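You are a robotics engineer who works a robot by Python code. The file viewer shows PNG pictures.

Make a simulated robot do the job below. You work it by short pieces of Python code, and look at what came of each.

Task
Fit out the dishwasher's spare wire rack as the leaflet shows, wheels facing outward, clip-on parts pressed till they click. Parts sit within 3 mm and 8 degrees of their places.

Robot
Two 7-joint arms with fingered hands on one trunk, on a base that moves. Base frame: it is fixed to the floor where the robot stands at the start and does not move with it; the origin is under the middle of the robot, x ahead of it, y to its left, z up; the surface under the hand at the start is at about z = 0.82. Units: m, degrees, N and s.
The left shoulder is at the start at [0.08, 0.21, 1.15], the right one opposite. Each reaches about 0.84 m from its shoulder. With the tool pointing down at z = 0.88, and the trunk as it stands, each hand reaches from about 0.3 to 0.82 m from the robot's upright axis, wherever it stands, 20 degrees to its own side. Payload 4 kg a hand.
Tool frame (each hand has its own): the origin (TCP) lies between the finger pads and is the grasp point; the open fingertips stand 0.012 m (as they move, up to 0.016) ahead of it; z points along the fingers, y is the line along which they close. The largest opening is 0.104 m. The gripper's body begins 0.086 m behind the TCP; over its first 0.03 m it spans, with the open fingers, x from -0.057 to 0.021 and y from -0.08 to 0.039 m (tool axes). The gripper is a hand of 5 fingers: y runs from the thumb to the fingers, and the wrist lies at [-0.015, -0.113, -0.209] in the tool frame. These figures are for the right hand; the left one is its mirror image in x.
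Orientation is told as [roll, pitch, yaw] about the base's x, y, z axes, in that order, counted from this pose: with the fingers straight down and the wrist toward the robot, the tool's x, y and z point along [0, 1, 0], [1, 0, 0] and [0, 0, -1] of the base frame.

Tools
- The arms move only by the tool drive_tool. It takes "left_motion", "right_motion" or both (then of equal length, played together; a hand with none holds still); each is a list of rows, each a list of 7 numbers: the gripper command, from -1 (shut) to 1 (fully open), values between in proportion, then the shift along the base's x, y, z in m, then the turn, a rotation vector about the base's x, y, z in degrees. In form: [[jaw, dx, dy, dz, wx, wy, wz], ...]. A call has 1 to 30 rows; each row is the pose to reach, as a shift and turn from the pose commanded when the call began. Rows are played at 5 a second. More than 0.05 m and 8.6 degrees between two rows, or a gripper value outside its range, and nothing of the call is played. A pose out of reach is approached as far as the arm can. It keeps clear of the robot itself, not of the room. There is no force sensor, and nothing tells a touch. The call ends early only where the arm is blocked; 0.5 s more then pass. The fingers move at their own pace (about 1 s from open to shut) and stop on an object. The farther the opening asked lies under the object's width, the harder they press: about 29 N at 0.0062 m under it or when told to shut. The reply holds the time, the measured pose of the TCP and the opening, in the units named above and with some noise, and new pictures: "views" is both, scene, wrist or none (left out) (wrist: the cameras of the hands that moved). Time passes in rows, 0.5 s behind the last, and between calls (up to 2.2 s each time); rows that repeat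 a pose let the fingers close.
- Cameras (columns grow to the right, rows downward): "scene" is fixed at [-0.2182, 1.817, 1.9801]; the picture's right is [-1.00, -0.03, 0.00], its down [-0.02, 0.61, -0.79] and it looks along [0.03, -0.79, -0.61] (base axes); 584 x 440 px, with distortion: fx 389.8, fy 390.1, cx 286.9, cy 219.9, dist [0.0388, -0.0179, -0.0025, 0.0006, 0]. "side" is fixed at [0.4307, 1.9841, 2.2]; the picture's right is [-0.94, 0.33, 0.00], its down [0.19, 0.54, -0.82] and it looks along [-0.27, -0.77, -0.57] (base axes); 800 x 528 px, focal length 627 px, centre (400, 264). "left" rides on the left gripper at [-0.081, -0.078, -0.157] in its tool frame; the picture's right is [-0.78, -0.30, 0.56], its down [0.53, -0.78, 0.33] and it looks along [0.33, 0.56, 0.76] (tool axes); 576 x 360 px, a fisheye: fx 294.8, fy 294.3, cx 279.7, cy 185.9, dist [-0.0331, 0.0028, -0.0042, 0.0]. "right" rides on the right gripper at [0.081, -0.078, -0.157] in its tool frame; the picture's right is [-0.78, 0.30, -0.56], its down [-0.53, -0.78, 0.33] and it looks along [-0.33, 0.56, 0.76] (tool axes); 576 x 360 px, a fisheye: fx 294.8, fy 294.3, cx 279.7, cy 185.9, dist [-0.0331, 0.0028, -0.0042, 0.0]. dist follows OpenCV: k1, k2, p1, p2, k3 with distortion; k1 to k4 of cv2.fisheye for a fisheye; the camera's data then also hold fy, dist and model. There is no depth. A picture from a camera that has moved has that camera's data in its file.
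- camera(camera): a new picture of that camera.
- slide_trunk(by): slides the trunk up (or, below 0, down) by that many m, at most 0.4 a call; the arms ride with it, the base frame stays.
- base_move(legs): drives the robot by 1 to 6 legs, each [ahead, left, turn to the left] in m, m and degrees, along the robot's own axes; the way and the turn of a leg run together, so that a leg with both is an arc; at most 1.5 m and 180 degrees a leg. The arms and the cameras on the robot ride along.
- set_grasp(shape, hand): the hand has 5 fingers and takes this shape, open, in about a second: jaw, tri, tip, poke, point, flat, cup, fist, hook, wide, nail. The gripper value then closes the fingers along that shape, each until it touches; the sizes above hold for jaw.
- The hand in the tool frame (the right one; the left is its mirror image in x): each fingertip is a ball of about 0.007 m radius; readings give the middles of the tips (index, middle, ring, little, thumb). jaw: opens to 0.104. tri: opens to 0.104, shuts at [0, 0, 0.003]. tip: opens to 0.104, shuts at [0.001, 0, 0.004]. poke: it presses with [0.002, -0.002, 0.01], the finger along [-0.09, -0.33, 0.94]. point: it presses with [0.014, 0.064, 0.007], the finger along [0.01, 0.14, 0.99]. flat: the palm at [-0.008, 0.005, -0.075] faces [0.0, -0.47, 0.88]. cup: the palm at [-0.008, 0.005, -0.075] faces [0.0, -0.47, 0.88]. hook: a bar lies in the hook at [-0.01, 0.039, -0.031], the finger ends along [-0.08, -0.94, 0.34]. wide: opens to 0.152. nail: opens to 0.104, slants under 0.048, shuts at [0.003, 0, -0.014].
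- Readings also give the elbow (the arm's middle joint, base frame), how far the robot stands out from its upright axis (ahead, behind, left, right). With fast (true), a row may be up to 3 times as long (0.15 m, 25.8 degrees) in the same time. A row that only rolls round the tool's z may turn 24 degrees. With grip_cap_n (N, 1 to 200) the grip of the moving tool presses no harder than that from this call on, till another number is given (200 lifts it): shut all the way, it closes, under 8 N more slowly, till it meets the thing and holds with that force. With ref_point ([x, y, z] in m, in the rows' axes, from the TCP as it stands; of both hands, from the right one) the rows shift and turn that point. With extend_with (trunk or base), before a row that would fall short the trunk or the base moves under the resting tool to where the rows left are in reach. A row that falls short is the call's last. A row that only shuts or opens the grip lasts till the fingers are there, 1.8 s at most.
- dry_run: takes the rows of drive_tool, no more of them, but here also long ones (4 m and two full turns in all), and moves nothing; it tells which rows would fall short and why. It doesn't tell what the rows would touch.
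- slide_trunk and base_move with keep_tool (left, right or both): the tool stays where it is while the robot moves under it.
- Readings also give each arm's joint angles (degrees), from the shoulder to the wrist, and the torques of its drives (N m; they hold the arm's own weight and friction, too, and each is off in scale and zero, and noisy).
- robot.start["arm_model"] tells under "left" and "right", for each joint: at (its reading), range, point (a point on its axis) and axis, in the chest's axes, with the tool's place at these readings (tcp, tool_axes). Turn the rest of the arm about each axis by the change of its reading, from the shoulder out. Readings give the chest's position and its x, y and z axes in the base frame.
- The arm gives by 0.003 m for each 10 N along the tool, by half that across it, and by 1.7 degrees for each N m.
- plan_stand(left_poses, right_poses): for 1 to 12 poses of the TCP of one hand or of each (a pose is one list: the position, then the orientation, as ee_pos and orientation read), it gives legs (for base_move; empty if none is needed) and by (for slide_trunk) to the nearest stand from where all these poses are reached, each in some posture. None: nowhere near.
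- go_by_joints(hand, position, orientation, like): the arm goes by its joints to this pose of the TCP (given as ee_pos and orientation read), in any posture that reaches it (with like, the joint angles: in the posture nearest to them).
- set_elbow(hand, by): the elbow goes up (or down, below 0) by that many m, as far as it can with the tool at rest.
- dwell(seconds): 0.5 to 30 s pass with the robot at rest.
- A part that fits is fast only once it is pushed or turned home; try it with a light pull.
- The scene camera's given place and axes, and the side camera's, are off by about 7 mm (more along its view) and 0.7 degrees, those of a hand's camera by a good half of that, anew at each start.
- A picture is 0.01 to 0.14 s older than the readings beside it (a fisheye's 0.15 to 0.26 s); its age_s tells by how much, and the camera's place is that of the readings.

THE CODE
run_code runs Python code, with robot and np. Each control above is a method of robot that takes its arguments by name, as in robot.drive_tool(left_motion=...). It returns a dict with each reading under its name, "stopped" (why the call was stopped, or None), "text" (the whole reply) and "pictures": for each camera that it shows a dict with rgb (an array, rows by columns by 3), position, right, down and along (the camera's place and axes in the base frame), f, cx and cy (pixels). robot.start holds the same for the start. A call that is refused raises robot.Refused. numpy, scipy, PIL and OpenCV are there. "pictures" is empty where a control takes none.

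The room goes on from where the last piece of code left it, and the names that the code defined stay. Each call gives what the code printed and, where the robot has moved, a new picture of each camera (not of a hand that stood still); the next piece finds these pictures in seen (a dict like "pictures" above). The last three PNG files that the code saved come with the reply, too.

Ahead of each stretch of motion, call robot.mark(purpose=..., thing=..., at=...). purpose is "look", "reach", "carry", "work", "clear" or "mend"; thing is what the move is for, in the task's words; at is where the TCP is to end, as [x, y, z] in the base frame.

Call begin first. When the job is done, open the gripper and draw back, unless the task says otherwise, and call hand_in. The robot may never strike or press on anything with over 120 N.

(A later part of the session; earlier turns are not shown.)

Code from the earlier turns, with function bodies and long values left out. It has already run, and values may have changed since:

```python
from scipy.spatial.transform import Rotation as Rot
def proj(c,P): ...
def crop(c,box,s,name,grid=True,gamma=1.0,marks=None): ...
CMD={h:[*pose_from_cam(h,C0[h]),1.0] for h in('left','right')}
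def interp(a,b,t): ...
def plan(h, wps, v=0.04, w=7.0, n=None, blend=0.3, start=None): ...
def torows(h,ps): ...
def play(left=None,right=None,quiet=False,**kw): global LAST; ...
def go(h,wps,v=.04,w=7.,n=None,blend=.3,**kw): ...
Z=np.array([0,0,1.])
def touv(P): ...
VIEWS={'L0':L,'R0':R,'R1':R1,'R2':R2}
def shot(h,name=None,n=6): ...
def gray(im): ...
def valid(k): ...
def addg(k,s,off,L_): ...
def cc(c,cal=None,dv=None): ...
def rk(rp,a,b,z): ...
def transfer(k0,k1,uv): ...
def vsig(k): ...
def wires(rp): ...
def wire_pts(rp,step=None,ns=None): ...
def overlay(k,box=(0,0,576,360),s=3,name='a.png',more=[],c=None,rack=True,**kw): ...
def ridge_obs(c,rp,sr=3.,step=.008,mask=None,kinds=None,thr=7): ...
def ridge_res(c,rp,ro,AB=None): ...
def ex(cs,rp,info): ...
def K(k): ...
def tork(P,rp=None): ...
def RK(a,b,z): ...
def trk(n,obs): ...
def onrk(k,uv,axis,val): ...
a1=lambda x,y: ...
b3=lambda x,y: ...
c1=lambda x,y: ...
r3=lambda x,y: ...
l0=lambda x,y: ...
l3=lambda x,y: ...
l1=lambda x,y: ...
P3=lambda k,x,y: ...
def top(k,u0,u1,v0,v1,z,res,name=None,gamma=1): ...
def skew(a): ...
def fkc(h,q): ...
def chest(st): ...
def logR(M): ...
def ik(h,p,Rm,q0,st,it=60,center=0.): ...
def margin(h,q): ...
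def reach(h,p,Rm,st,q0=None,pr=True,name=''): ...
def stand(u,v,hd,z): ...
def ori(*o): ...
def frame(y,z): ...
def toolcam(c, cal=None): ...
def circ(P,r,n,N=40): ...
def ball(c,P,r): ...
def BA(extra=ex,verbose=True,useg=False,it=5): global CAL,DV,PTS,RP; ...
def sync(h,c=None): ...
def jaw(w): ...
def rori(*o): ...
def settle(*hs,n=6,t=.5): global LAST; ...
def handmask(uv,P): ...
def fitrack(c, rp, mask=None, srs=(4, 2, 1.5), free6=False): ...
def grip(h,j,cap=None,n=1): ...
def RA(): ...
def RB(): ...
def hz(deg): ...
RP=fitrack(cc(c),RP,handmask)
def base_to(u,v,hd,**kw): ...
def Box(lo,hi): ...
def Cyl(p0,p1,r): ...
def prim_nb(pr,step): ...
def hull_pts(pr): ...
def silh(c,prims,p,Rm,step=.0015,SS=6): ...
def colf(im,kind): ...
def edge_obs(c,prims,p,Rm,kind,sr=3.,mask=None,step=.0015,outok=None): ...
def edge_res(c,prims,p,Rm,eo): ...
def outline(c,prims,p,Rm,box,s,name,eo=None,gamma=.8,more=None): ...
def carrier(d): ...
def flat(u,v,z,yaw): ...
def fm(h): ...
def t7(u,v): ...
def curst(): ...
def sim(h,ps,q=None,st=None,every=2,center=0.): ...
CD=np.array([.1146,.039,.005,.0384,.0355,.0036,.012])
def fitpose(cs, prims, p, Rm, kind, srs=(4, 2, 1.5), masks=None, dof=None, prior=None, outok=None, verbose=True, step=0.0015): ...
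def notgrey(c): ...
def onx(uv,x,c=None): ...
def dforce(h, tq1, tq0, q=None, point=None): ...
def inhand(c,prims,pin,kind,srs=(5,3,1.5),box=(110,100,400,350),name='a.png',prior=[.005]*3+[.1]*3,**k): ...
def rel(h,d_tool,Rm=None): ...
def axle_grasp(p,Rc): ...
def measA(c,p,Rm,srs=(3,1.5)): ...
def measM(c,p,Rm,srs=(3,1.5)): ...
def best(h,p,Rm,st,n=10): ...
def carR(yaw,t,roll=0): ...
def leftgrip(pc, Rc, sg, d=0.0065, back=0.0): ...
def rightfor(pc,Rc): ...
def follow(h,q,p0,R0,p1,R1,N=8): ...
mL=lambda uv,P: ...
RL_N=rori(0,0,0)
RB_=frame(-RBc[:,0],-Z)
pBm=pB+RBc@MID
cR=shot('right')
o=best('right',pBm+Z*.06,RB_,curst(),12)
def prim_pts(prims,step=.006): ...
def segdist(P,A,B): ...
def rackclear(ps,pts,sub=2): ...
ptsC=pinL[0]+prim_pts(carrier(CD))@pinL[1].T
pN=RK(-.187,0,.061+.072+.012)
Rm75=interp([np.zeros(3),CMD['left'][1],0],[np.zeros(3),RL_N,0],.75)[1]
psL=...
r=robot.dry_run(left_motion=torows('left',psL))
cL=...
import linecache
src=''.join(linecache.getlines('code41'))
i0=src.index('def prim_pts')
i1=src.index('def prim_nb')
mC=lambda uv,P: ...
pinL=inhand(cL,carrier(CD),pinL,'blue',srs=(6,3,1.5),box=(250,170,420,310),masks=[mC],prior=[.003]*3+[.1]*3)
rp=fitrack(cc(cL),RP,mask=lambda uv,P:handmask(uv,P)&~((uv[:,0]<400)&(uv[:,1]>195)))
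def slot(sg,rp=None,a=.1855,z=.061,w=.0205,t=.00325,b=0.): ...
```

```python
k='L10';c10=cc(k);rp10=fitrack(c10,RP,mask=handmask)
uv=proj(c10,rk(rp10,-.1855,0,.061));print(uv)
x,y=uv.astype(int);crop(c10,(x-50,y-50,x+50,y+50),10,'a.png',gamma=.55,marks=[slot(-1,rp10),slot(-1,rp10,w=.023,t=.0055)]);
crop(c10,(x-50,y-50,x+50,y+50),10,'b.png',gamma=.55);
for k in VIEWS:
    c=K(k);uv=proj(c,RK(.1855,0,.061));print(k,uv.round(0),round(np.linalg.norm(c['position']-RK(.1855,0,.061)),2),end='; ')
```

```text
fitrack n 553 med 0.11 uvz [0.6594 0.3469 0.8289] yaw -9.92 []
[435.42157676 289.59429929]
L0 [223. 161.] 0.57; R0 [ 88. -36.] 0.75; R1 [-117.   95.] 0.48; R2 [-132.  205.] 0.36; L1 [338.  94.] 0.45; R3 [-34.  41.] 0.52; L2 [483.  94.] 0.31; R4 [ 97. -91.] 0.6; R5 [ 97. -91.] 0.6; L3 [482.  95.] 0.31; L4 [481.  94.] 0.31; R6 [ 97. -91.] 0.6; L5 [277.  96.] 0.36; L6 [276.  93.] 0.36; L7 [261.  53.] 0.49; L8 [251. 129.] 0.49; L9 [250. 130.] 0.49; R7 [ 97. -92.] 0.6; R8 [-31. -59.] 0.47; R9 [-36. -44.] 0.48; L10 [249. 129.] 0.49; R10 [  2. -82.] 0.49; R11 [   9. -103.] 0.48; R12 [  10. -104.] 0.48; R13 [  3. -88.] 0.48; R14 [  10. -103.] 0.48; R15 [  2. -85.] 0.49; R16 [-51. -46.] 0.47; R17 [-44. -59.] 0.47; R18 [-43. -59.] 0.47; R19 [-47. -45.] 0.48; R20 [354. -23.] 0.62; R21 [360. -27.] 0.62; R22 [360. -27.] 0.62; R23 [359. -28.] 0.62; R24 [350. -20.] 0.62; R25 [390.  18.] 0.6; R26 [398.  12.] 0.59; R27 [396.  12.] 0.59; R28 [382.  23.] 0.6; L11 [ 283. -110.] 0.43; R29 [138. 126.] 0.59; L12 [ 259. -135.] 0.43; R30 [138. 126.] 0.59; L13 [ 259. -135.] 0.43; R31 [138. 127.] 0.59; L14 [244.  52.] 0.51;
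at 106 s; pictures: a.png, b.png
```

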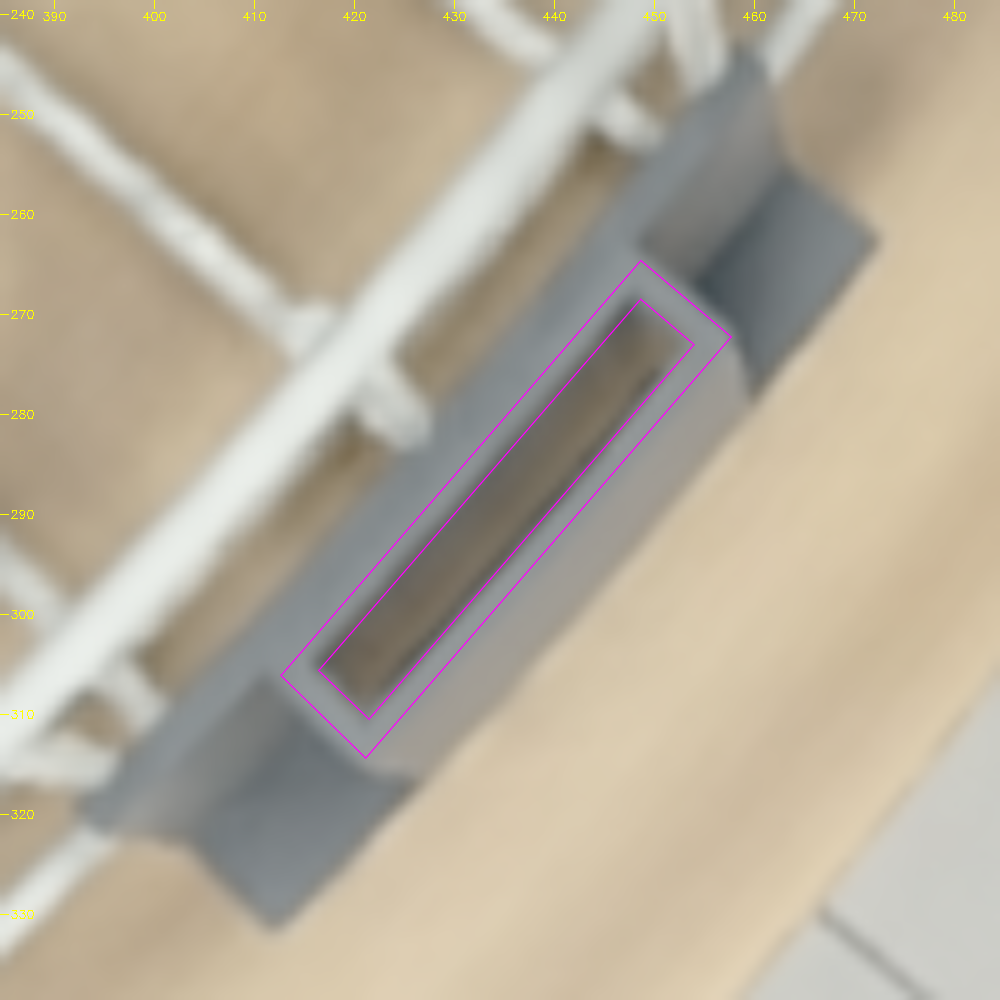

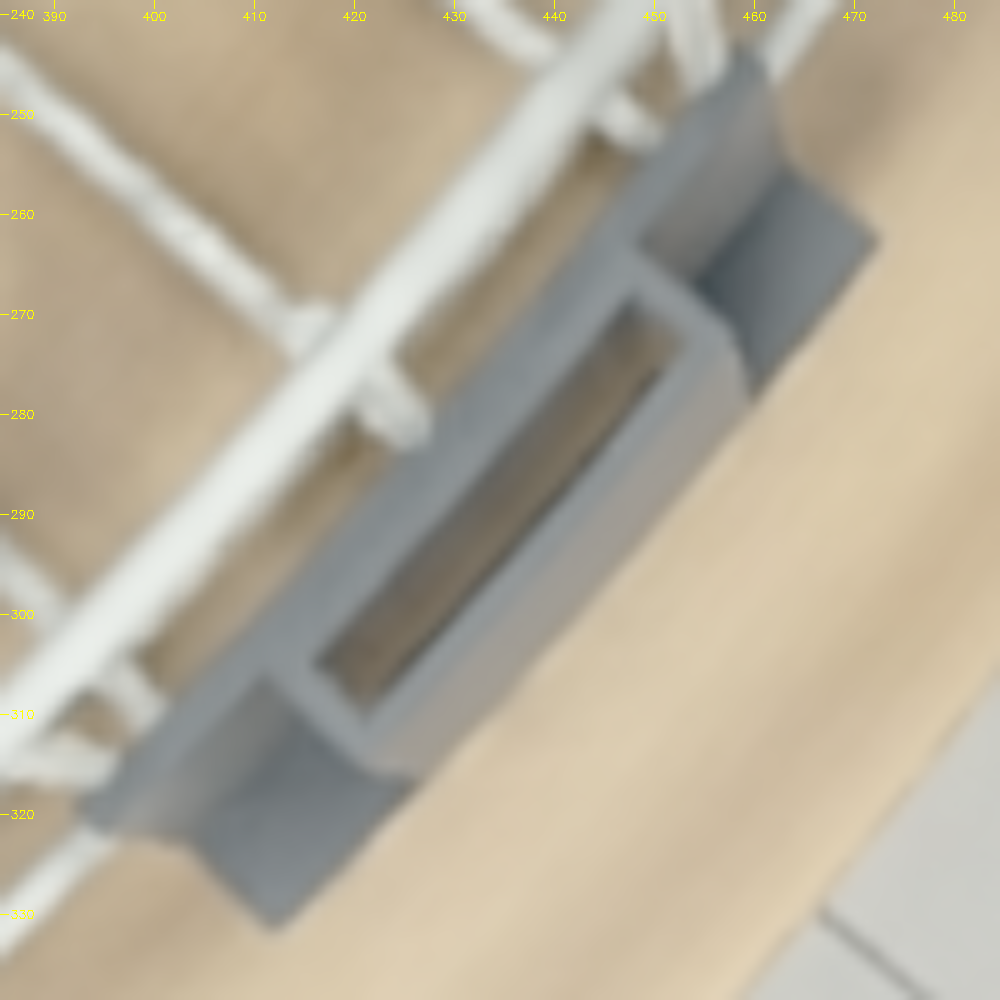

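```python
def Rrk(rp=None): return Rot.from_euler('z',(RP if rp is None else rp)[3]).as_matrix()
def world(c,pin): tp,tR=c['pose'];return tp+tR@pin[0],tR@pin[1]
def correct(h,cur,des,gain=1.):
    # tool command that takes the part from cur (p,R) to des
    dR=des[1]@cur[1].T;return des[0]+dR@(CMD[h][0]-cur[0]),dR@CMD[h][1]
def carT(sg,gap,rp=None,a=.185,b=0.):
    rp=RP if rp is None else rp;Rr=Rrk(rp);n=sg*Rr[:,0];e2=-Z
    return rk(rp,sg*(a+.0025),b,.061+.075+gap),np.array([np.cross(e2,n),e2,n]).T
def carrep(cur,sg,rp):
    tip=cur[0]+cur[1]@[0,.075,-.0025];e=Rot.from_matrix(cur[1]@carT(sg,0,rp)[1].T).as_rotvec(degrees=True)@Rrk(rp)
    print('tongue tip (a,b,z)',(tork(tip,rp)*1e3).round(1),'top',(tork(cur[0]+cur[1]@[0,0,-.0025],rp)*1e3).round(1),'rot about a,b,z',e.round(1))
cur=world(cL,pinL);carrep(cur,-1,rp)
p,Rm=correct('left',cur,carT(-1,.004,rp))
go('left',[(p,Rm,-1)],v=.01,w=3.5)
cL=settle('left')
pinL=inhand(cL,carrier(CD),pinL,'blue',srs=(3,1.5),box=(250,170,420,310),masks=[mC],prior=[.001]*3+[.05]*3)
print(pinL[0]*1e3,pinL[1].round(3))
mR=lambda uv,P:handmask(uv,P)&~((uv[:,0]<400)&(uv[:,1]>195))
rp=fitrack(cc(cL),RP,mask=mR);cur=world(cL,pinL);carrep(cur,-1,rp)
crop(cc(cL),(280,190,410,300),10,'b.png',gamma=.6,marks=[slot(-1,rp,a=.185),slot(-1,rp,a=.185,w=.023,t=.0058)]);
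```

```text
tongue tip (a,b,z) [-194.8   -1.9   73.5] top [-189.3   -0.9  148.3] rot about a,b,z [-1.   4.1 -8.2]
left t 107.2 pos [0.5138, 0.3051, 0.9646] [0.6, -4.2, -1.8] err mm [-0.7 -0.4 -1.1] deg [-0.2  0.  -0.1] w 0.0 q [-27.3, -4.9, -0.3, 131.1, -23.7, -91.3, 28.8]
shot L15
  left act-cmd [ 0.1  0.6 -1.5] [-0.26 -0.06 -0.06] read-cmd [-0.6 -0.3 -1.2] w 0.0 tips [[-10.9, 5.0, 4.6], [5.7, 6.2, 3.3], [-2.3, -9.0, 3.7]]
fit n [133] med 0.10 d mm [-0.2 -0.1  0.5] deg [ 2.  -0.4 -4. ] sd [0.09 0.34 0.67 2.68 2.89 2.43]
[-1.64216822 -4.59139835 -4.90712562] [[ 0.997 -0.03   0.075]
 [ 0.071 -0.105 -0.992]
 [ 0.038  0.994 -0.103]]
fitrack n 567 med 0.12 uvz [0.6606 0.3466 0.8285] yaw -9.91 []
tongue tip (a,b,z) [-186.9   -2.6   65.3] top [-184.8   -0.6  140.2] rot about a,b,z [-1.4  1.6  3.9]
at 108 s; pictures: scene, left, side, a.png, b.png
```

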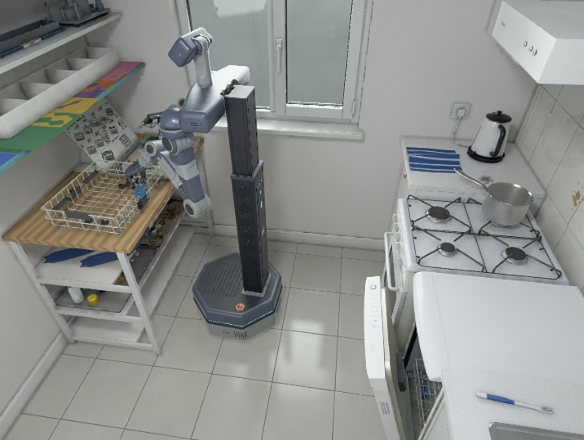

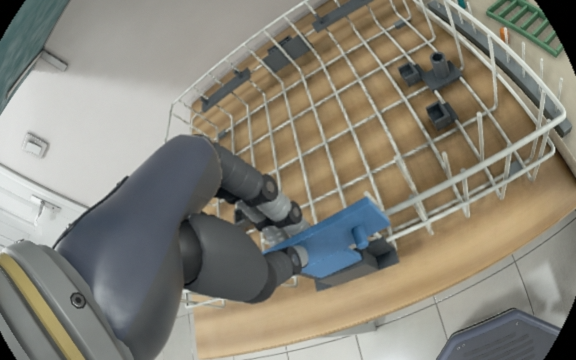

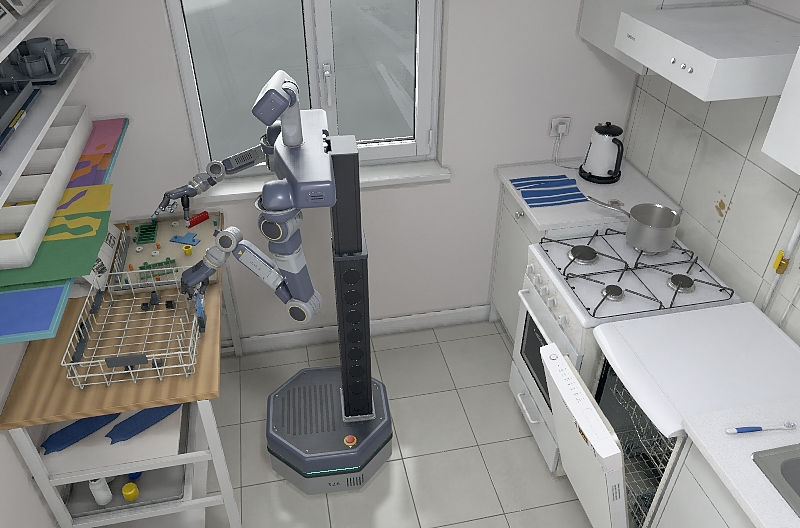

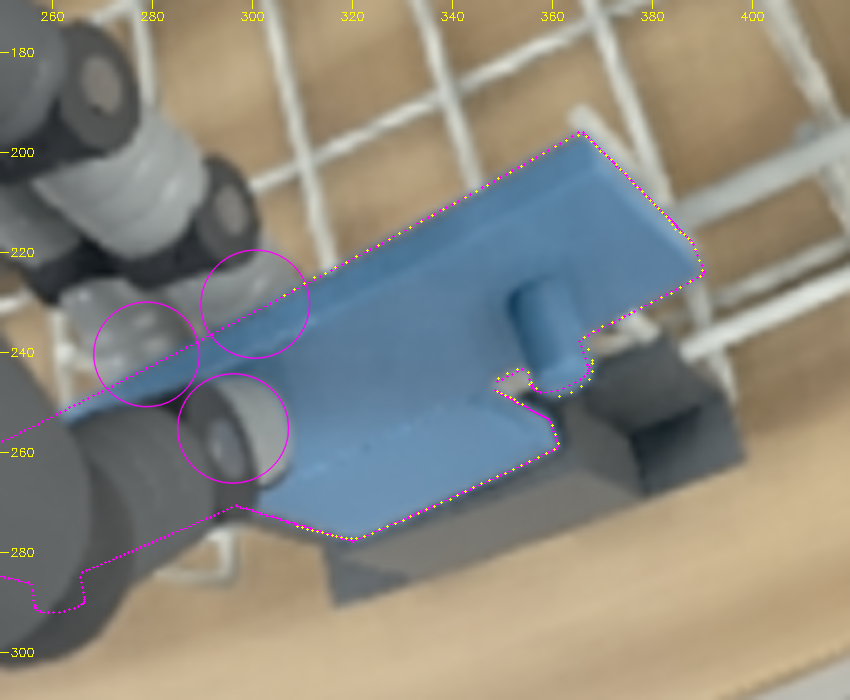

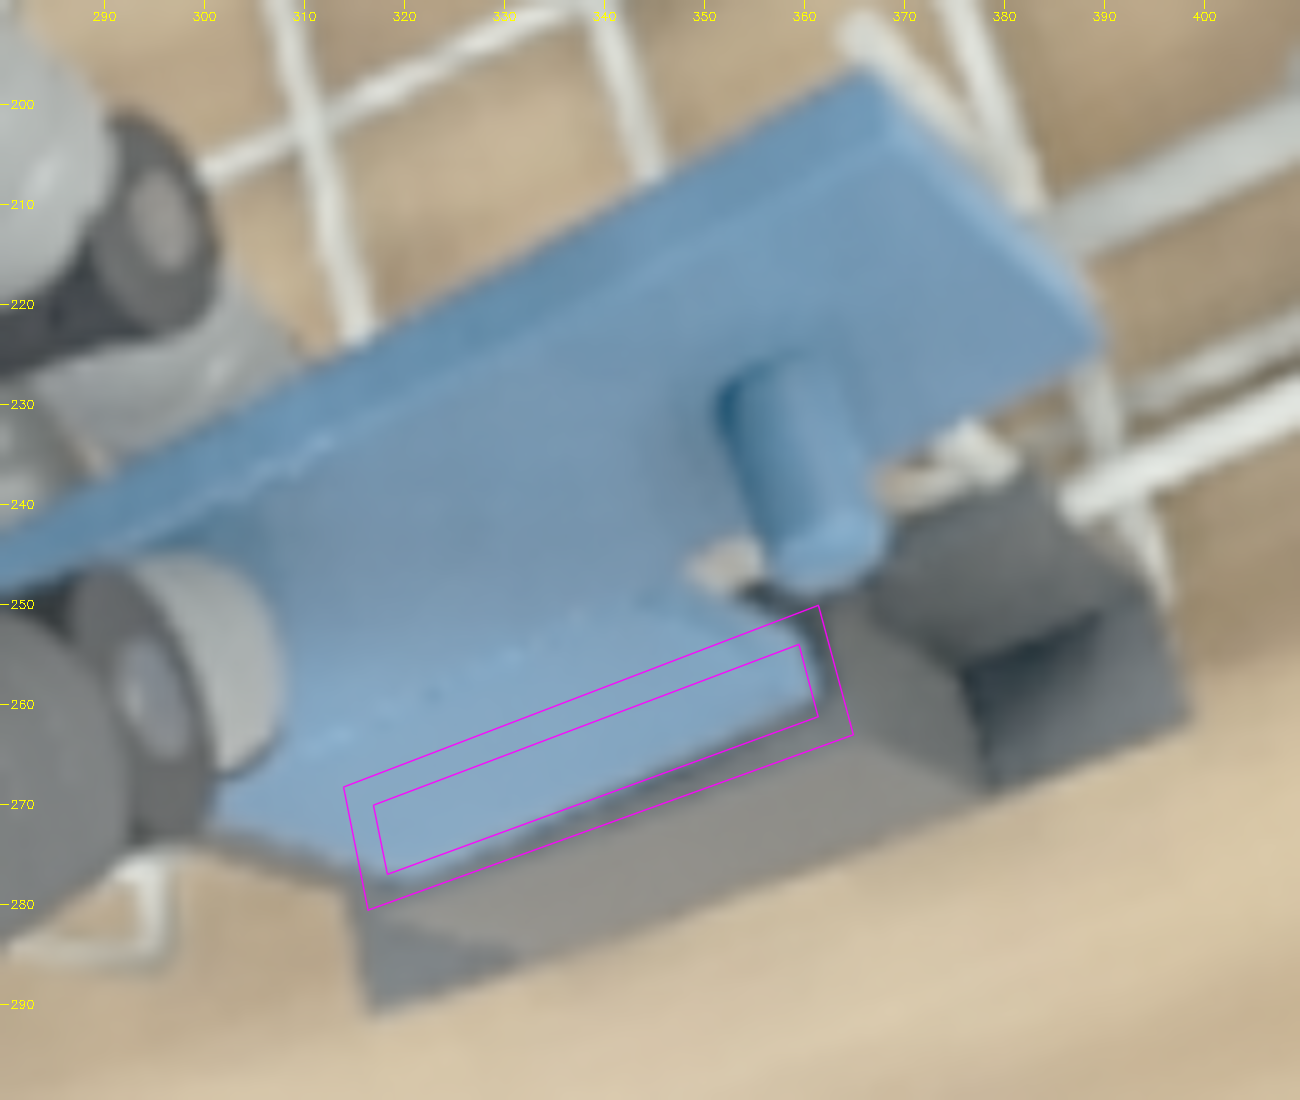

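```python
def measC(sg,t=.5,srs=(3,1.5),mask=None,box=(250,170,420,310),mr=None):
    global cL,pinL,rp,cur
    cL=settle('left',t=t)
    pinL=inhand(cL,carrier(CD),pinL,'blue',srs=srs,box=box,masks=[mask or mC],prior=[.001]*3+[.05]*3)
    print((pinL[0]*1e3).round(1),pinL[1].round(3).tolist())
    rp=fitrack(cc(cL),RP,mask=mr or mR);cur=world(cL,pinL);carrep(cur,sg,rp)
measC(-1,1.)
```

```text
shot L16
  left act-cmd [ 0.1  0.4 -1.6] [-0.27 -0.03 -0.09] read-cmd [-0.6 -0.5 -1.3] w 0.0007 tips [[-10.9, 5.0, 4.6], [12.6, 6.1, 3.9], [0.7, -8.9, 3.1]]
fit n [132] med 0.14 d mm [1.  0.1 0. ] deg [ 0.3  0.2 -0.4] sd [0.1  0.34 0.64 2.85 3.08 2.84]
[-0.6 -4.5 -4.9] [[0.997, -0.028, 0.067], [0.063, -0.11, -0.992], [0.035, 0.994, -0.108]]
fitrack n 565 med 0.11 uvz [0.6608 0.3467 0.8283] yaw -9.89 []
tongue tip (a,b,z) [-187.5   -1.6   65.4] top [-185.     0.2  140.4] rot about a,b,z [-1.3  1.9  4.4]
at 109 s; pictures: scene, side, a.png
```

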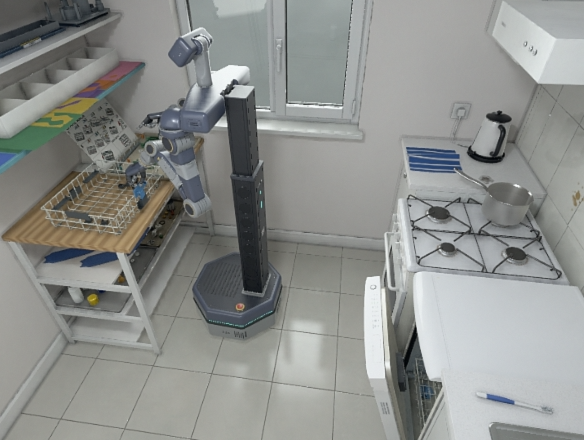

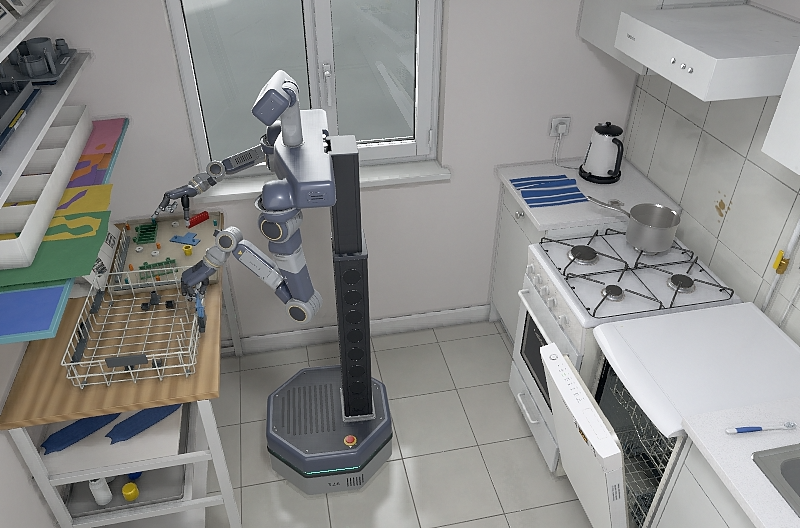

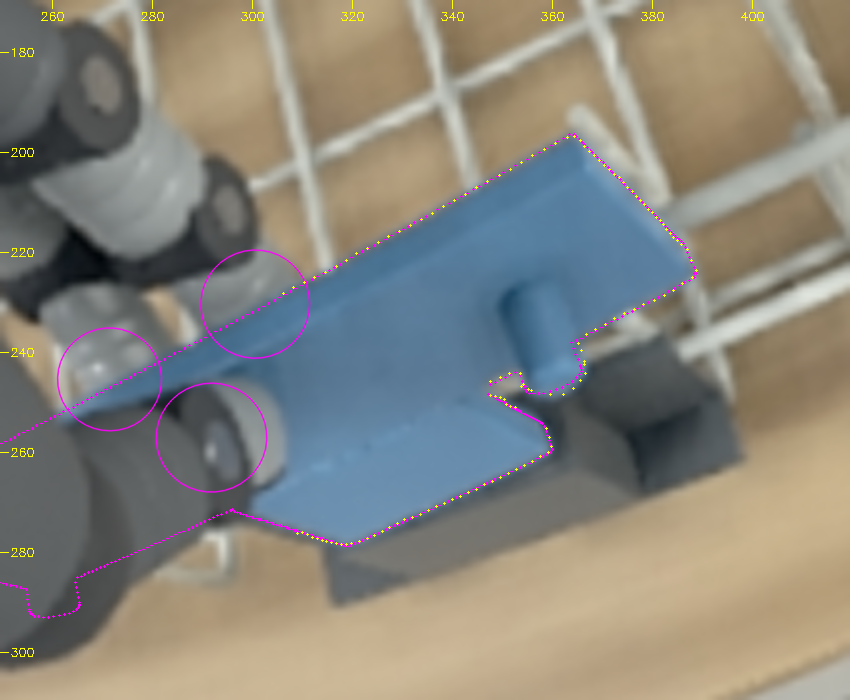

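```python
p,Rm=correct('left',cur,carT(-1,.003,rp))
go('left',[(p,Rm,-1)],v=.01,w=3.5)
measC(-1)
crop(cc(cL),(280,190,410,300),10,'b.png',gamma=.6,marks=[slot(-1,rp,a=.185),slot(-1,rp,a=.185,w=.023,t=.0058)]);
```

```text
left t 109.8 pos [0.5141, 0.3059, 0.9648] [1.8, -6.4, -6.1] err mm [-0.5  0.8  0.3] deg [-0.1 -0.1  0.1] w 0.0003 q [-27.3, -7.8, 0.1, 132.2, -22.7, -86.4, 25.1]
shot L17
  left act-cmd [0.3 0.1 0.6] [-0.03 -0.26 -0.05] read-cmd [-0.8  0.6  0.4] w 0.0003 tips [[-3.5, 4.9, 3.8], [8.5, 5.6, 3.7], [-0.1, -9.0, 3.2]]
fit n [138] med 0.15 d mm [-0.6 -0.4  1.1] deg [-0.2  1.2 -1.8] sd [0.12 0.44 0.84 3.47 3.67 2.5 ]
[-1.2 -4.9 -3.7] [[0.999, -0.011, 0.033], [0.032, -0.107, -0.994], [0.014, 0.994, -0.106]]
fitrack n 550 med 0.11 uvz [0.6606 0.3453 0.8294] yaw -9.97 []
tongue tip (a,b,z) [-184.5    2.    63.9] top [-184.9    0.3  138.9] rot about a,b,z [ 1.3 -0.4  2.1]
at 110 s; pictures: scene, left, side, a.png, b.png
```

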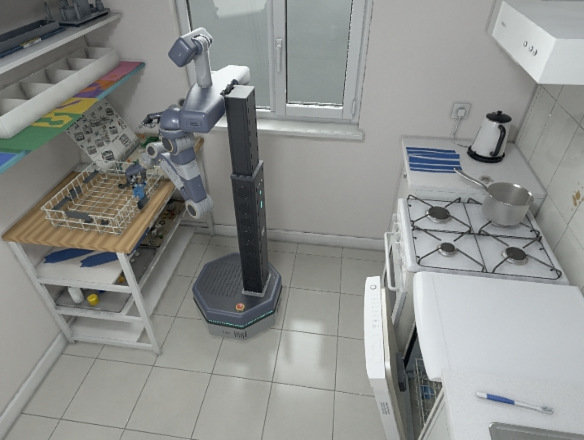

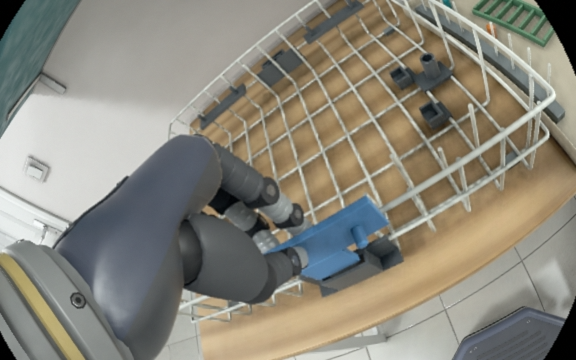

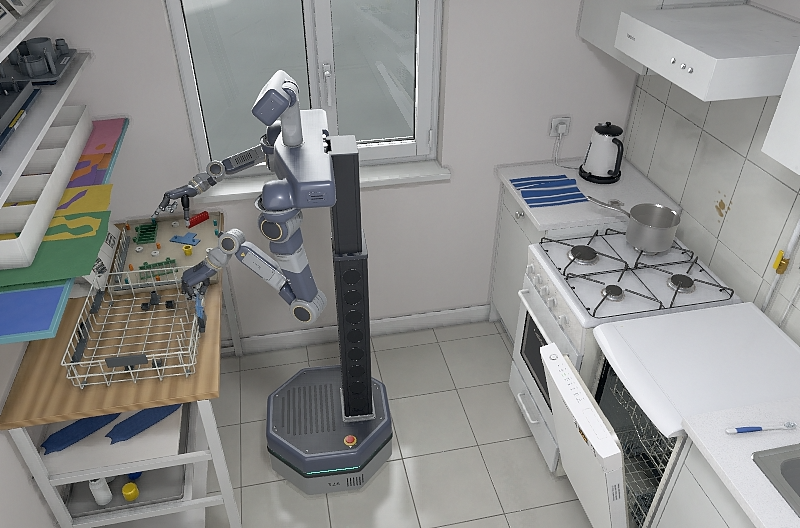

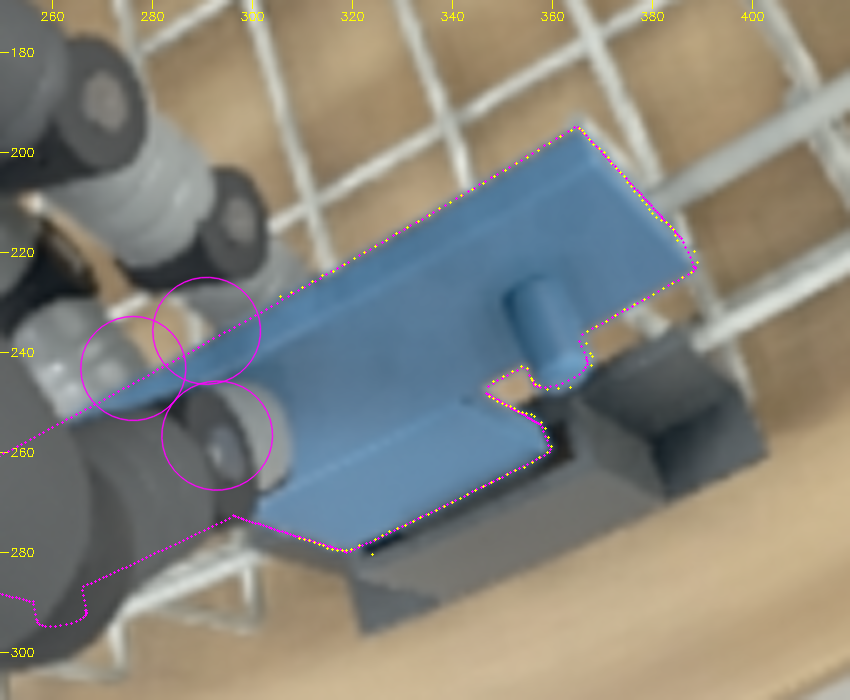

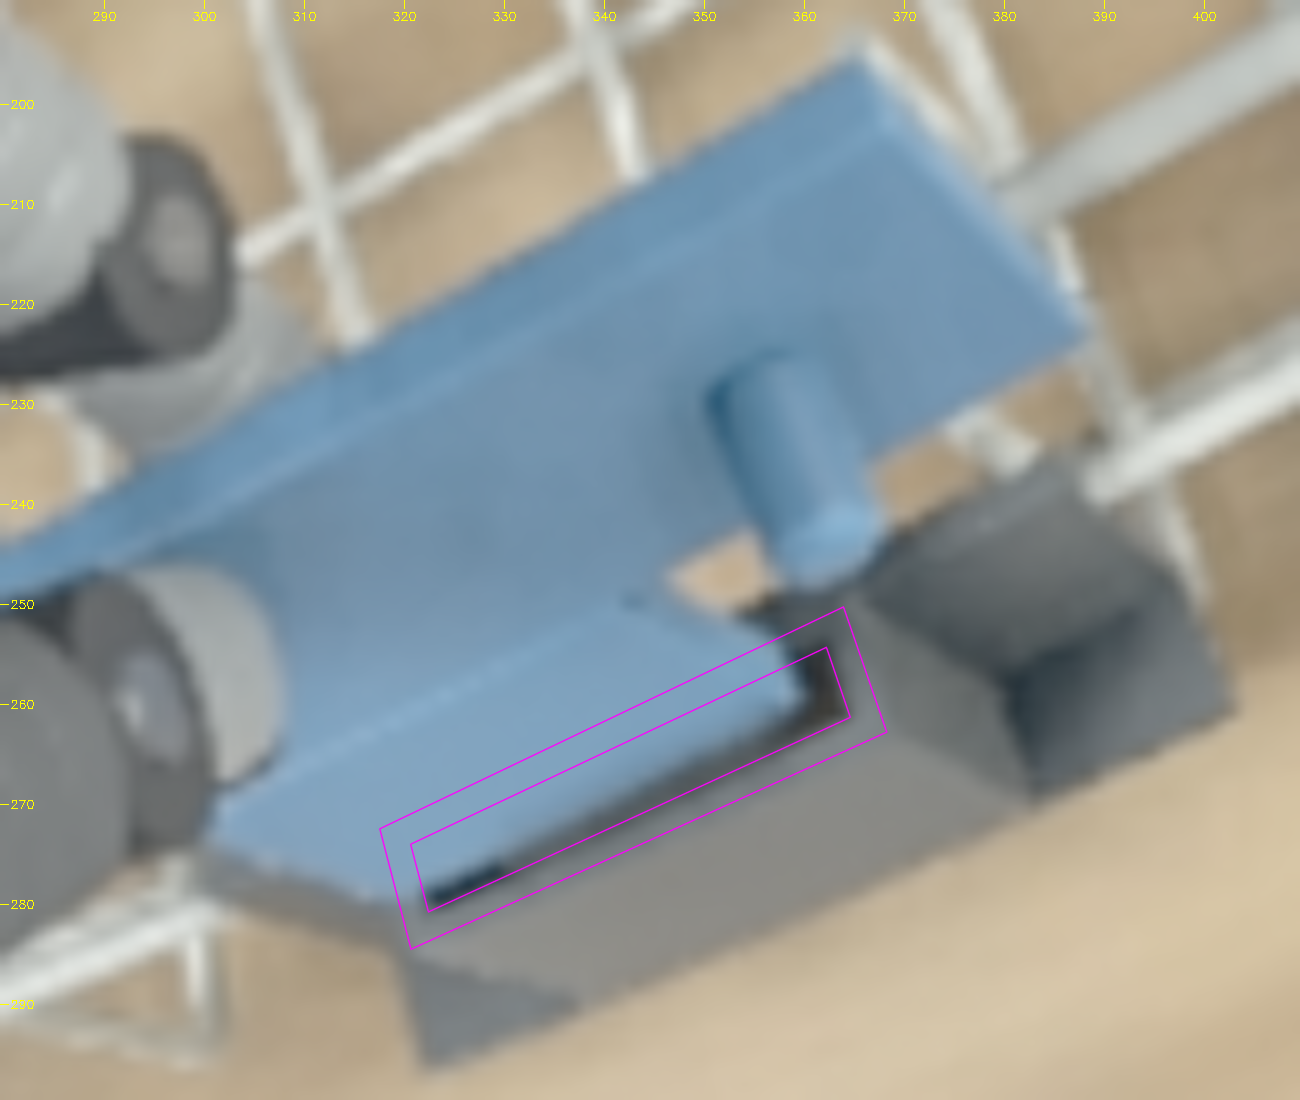

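```python
p,Rm=correct('left',cur,carT(-1,.002,rp))
robot.mark(purpose='carry',thing='first wheel carrier',at=(p-Z*.013).tolist())
tq0=cL['tq']
play(left=[[p,Rm,-1]]*2+[[p-Z*d,Rm,-1] for d in (.002,.004,.007,.010,.013)],grip_cap_n=12)
measC(-1,mask=lambda uv,P:mC(uv,P)&(uv[:,1]<248))
print(dforce('left',cL['tq'],tq0).round(1))
crop(cc(cL),(280,190,410,300),10,'b.png',gamma=.6,marks=[slot(-1,rp,a=.185),slot(-1,rp,a=.185,w=.023,t=.0058)]);
```

```text
left t 112.0 pos [0.5139, 0.3046, 0.9599] [0.2, -6.8, -8.0] err mm [-0.6 -0.1  9.3] deg [-0.6 -0.9  0.1] w 0.0011 q [-26.0, -10.0, 1.4, 132.0, -18.8, -82.2, 23.5]
shot L18
  left act-cmd [-0.8 -0.7  9. ] [-0.56 -0.9   0.1 ] read-cmd [-0.5 -0.1  9. ] w 0.0011 tips [[-7.7, 4.8, 3.6], [9.9, 6.9, 3.0], [-0.1, -9.0, 3.2]]
fit n [84] med 0.11 d mm [ 1.2  0.3 -2.9] deg [-1.  -0.6  1.9] sd [0.23 0.78 1.55 6.5  5.28 4.87]
[ 0.  -4.6 -6.6] [[0.998, -0.018, 0.067], [0.065, -0.089, -0.994], [0.024, 0.996, -0.088]]
fitrack n 537 med 0.10 uvz [0.6597 0.3461 0.8291] yaw -9.81 []
tongue tip (a,b,z) [-182.9   -1.    61.6] top [-185.1   -0.   136.5] rot about a,b,z [-0.7 -1.7 -2. ]
[-1.7  0.  17.9]
at 112 s; pictures: scene, left, side, a.png, b.png
```

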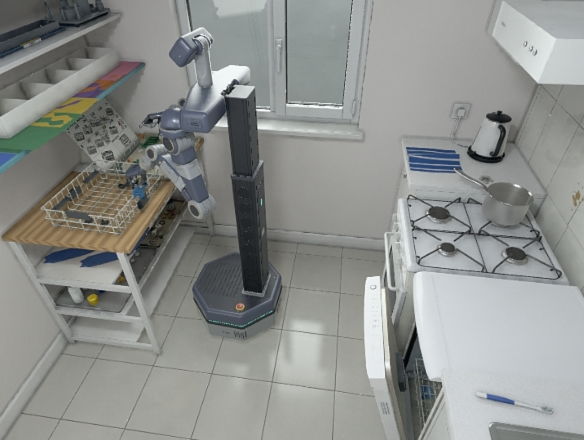

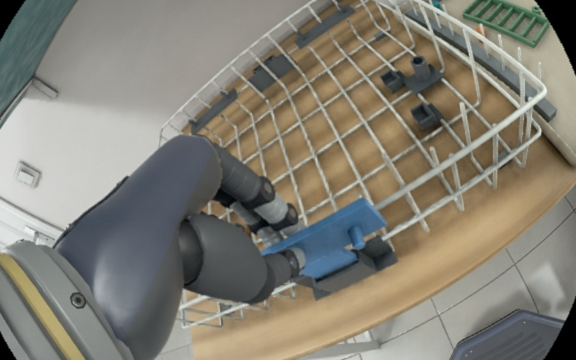

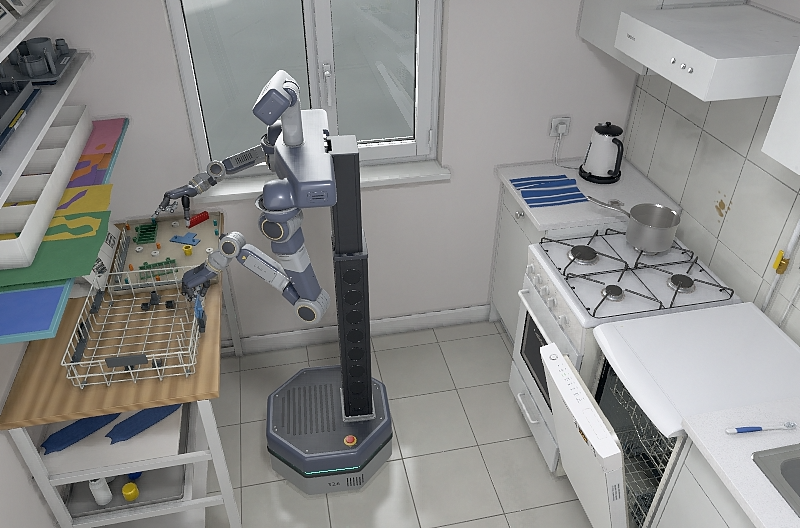

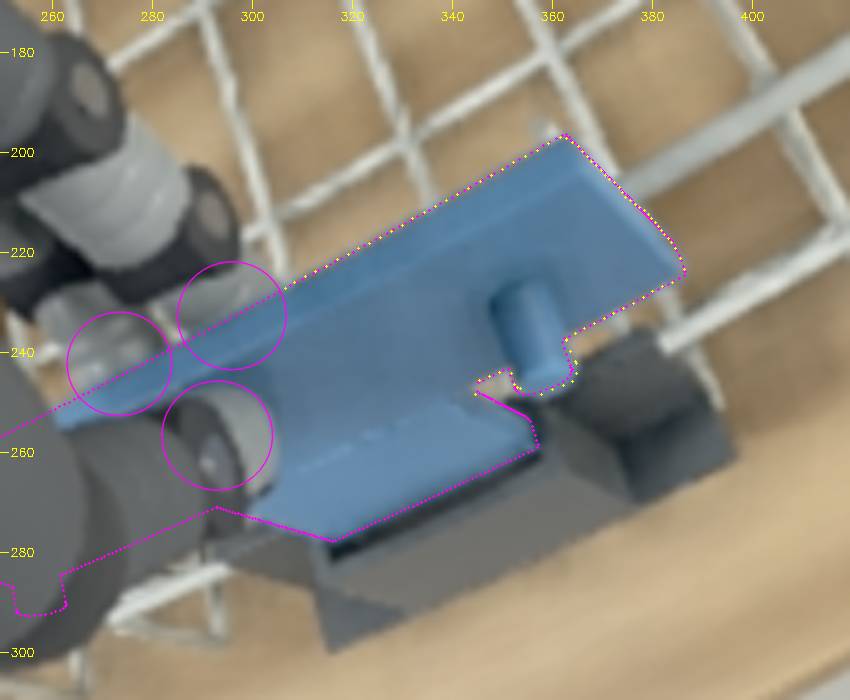

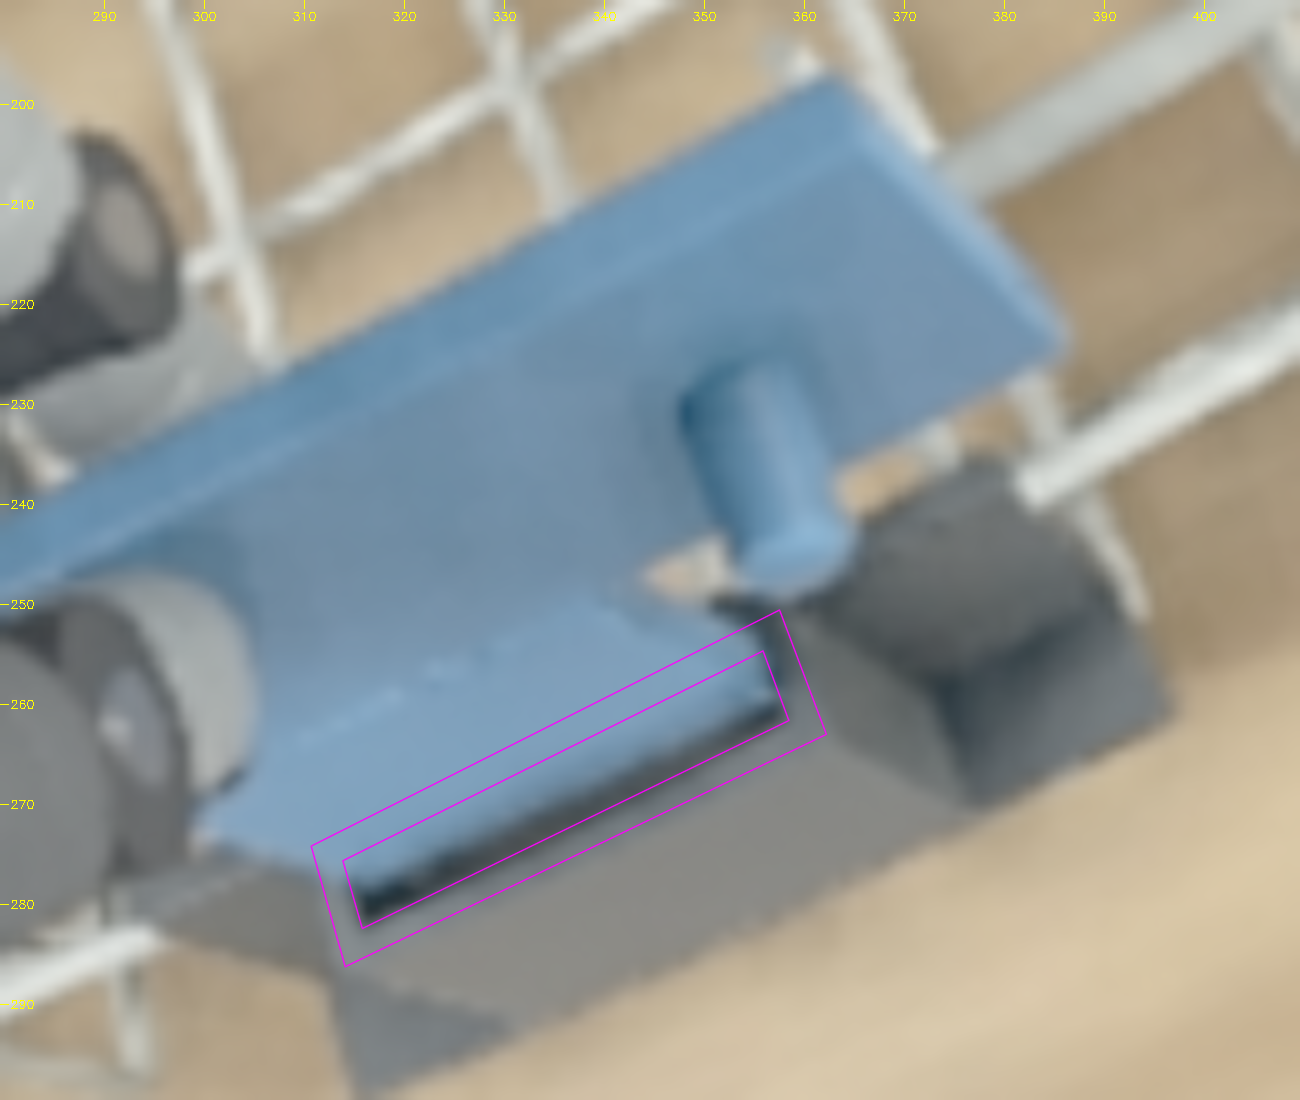

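```python
p=CMD['left'][0]+Z*.011;Rm=Rot.from_rotvec(Z*np.radians(1.5)).as_matrix()@CMD['left'][1]
robot.mark(purpose='mend',thing='first wheel carrier',at=p.tolist())
play(left=[[p-Z*.003,CMD['left'][1],-1],[p-RA()*.0015,Rm,-1]])
measC(-1)
print(dforce('left',cL['tq'],tq0).round(1))
crop(cc(cL),(280,190,410,300),10,'b.png',gamma=.6,marks=[slot(-1,rp,a=.185),slot(-1,rp,a=.185,w=.023,t=.0058)]);
```

```text
left t 113.3 pos [0.5127, 0.3064, 0.9601] [0.6, -5.9, -6.7] err mm [-0.3  1.5 -1.5] deg [-0.  -0.  -0.1] w 0.0009 q [-26.3, -9.1, 0.7, 132.4, -20.3, -84.9, 24.5]
shot L19
  left act-cmd [-0.5  1.6 -1.6] [ 0.08 -0.07 -0.13] read-cmd [-0.1  1.5 -1.6] w 0.0009 tips [[-7.7, 4.8, 3.6], [9.2, 6.9, 3.7], [-0.3, -10.3, 2.3]]
fit n [122] med 0.13 d mm [ 0.1 -1.2 -0.1] deg [-1.3 -1.   0.1] sd [0.11 0.35 0.69 2.8  3.15 2.76]
[ 0.1 -5.7 -6.7] [[0.997, -0.035, 0.069], [0.066, -0.067, -0.996], [0.039, 0.997, -0.064]]
fitrack n 541 med 0.10 uvz [0.6603 0.3457 0.8282] yaw -9.91 []
tongue tip (a,b,z) [-185.6    0.6   63.1] top [-188.4    2.1  138. ] rot about a,b,z [-1.1 -2.2 -0.8]
[ 0.8  0.1 -0.3]
at 114 s; pictures: scene, side, a.png, b.png
```

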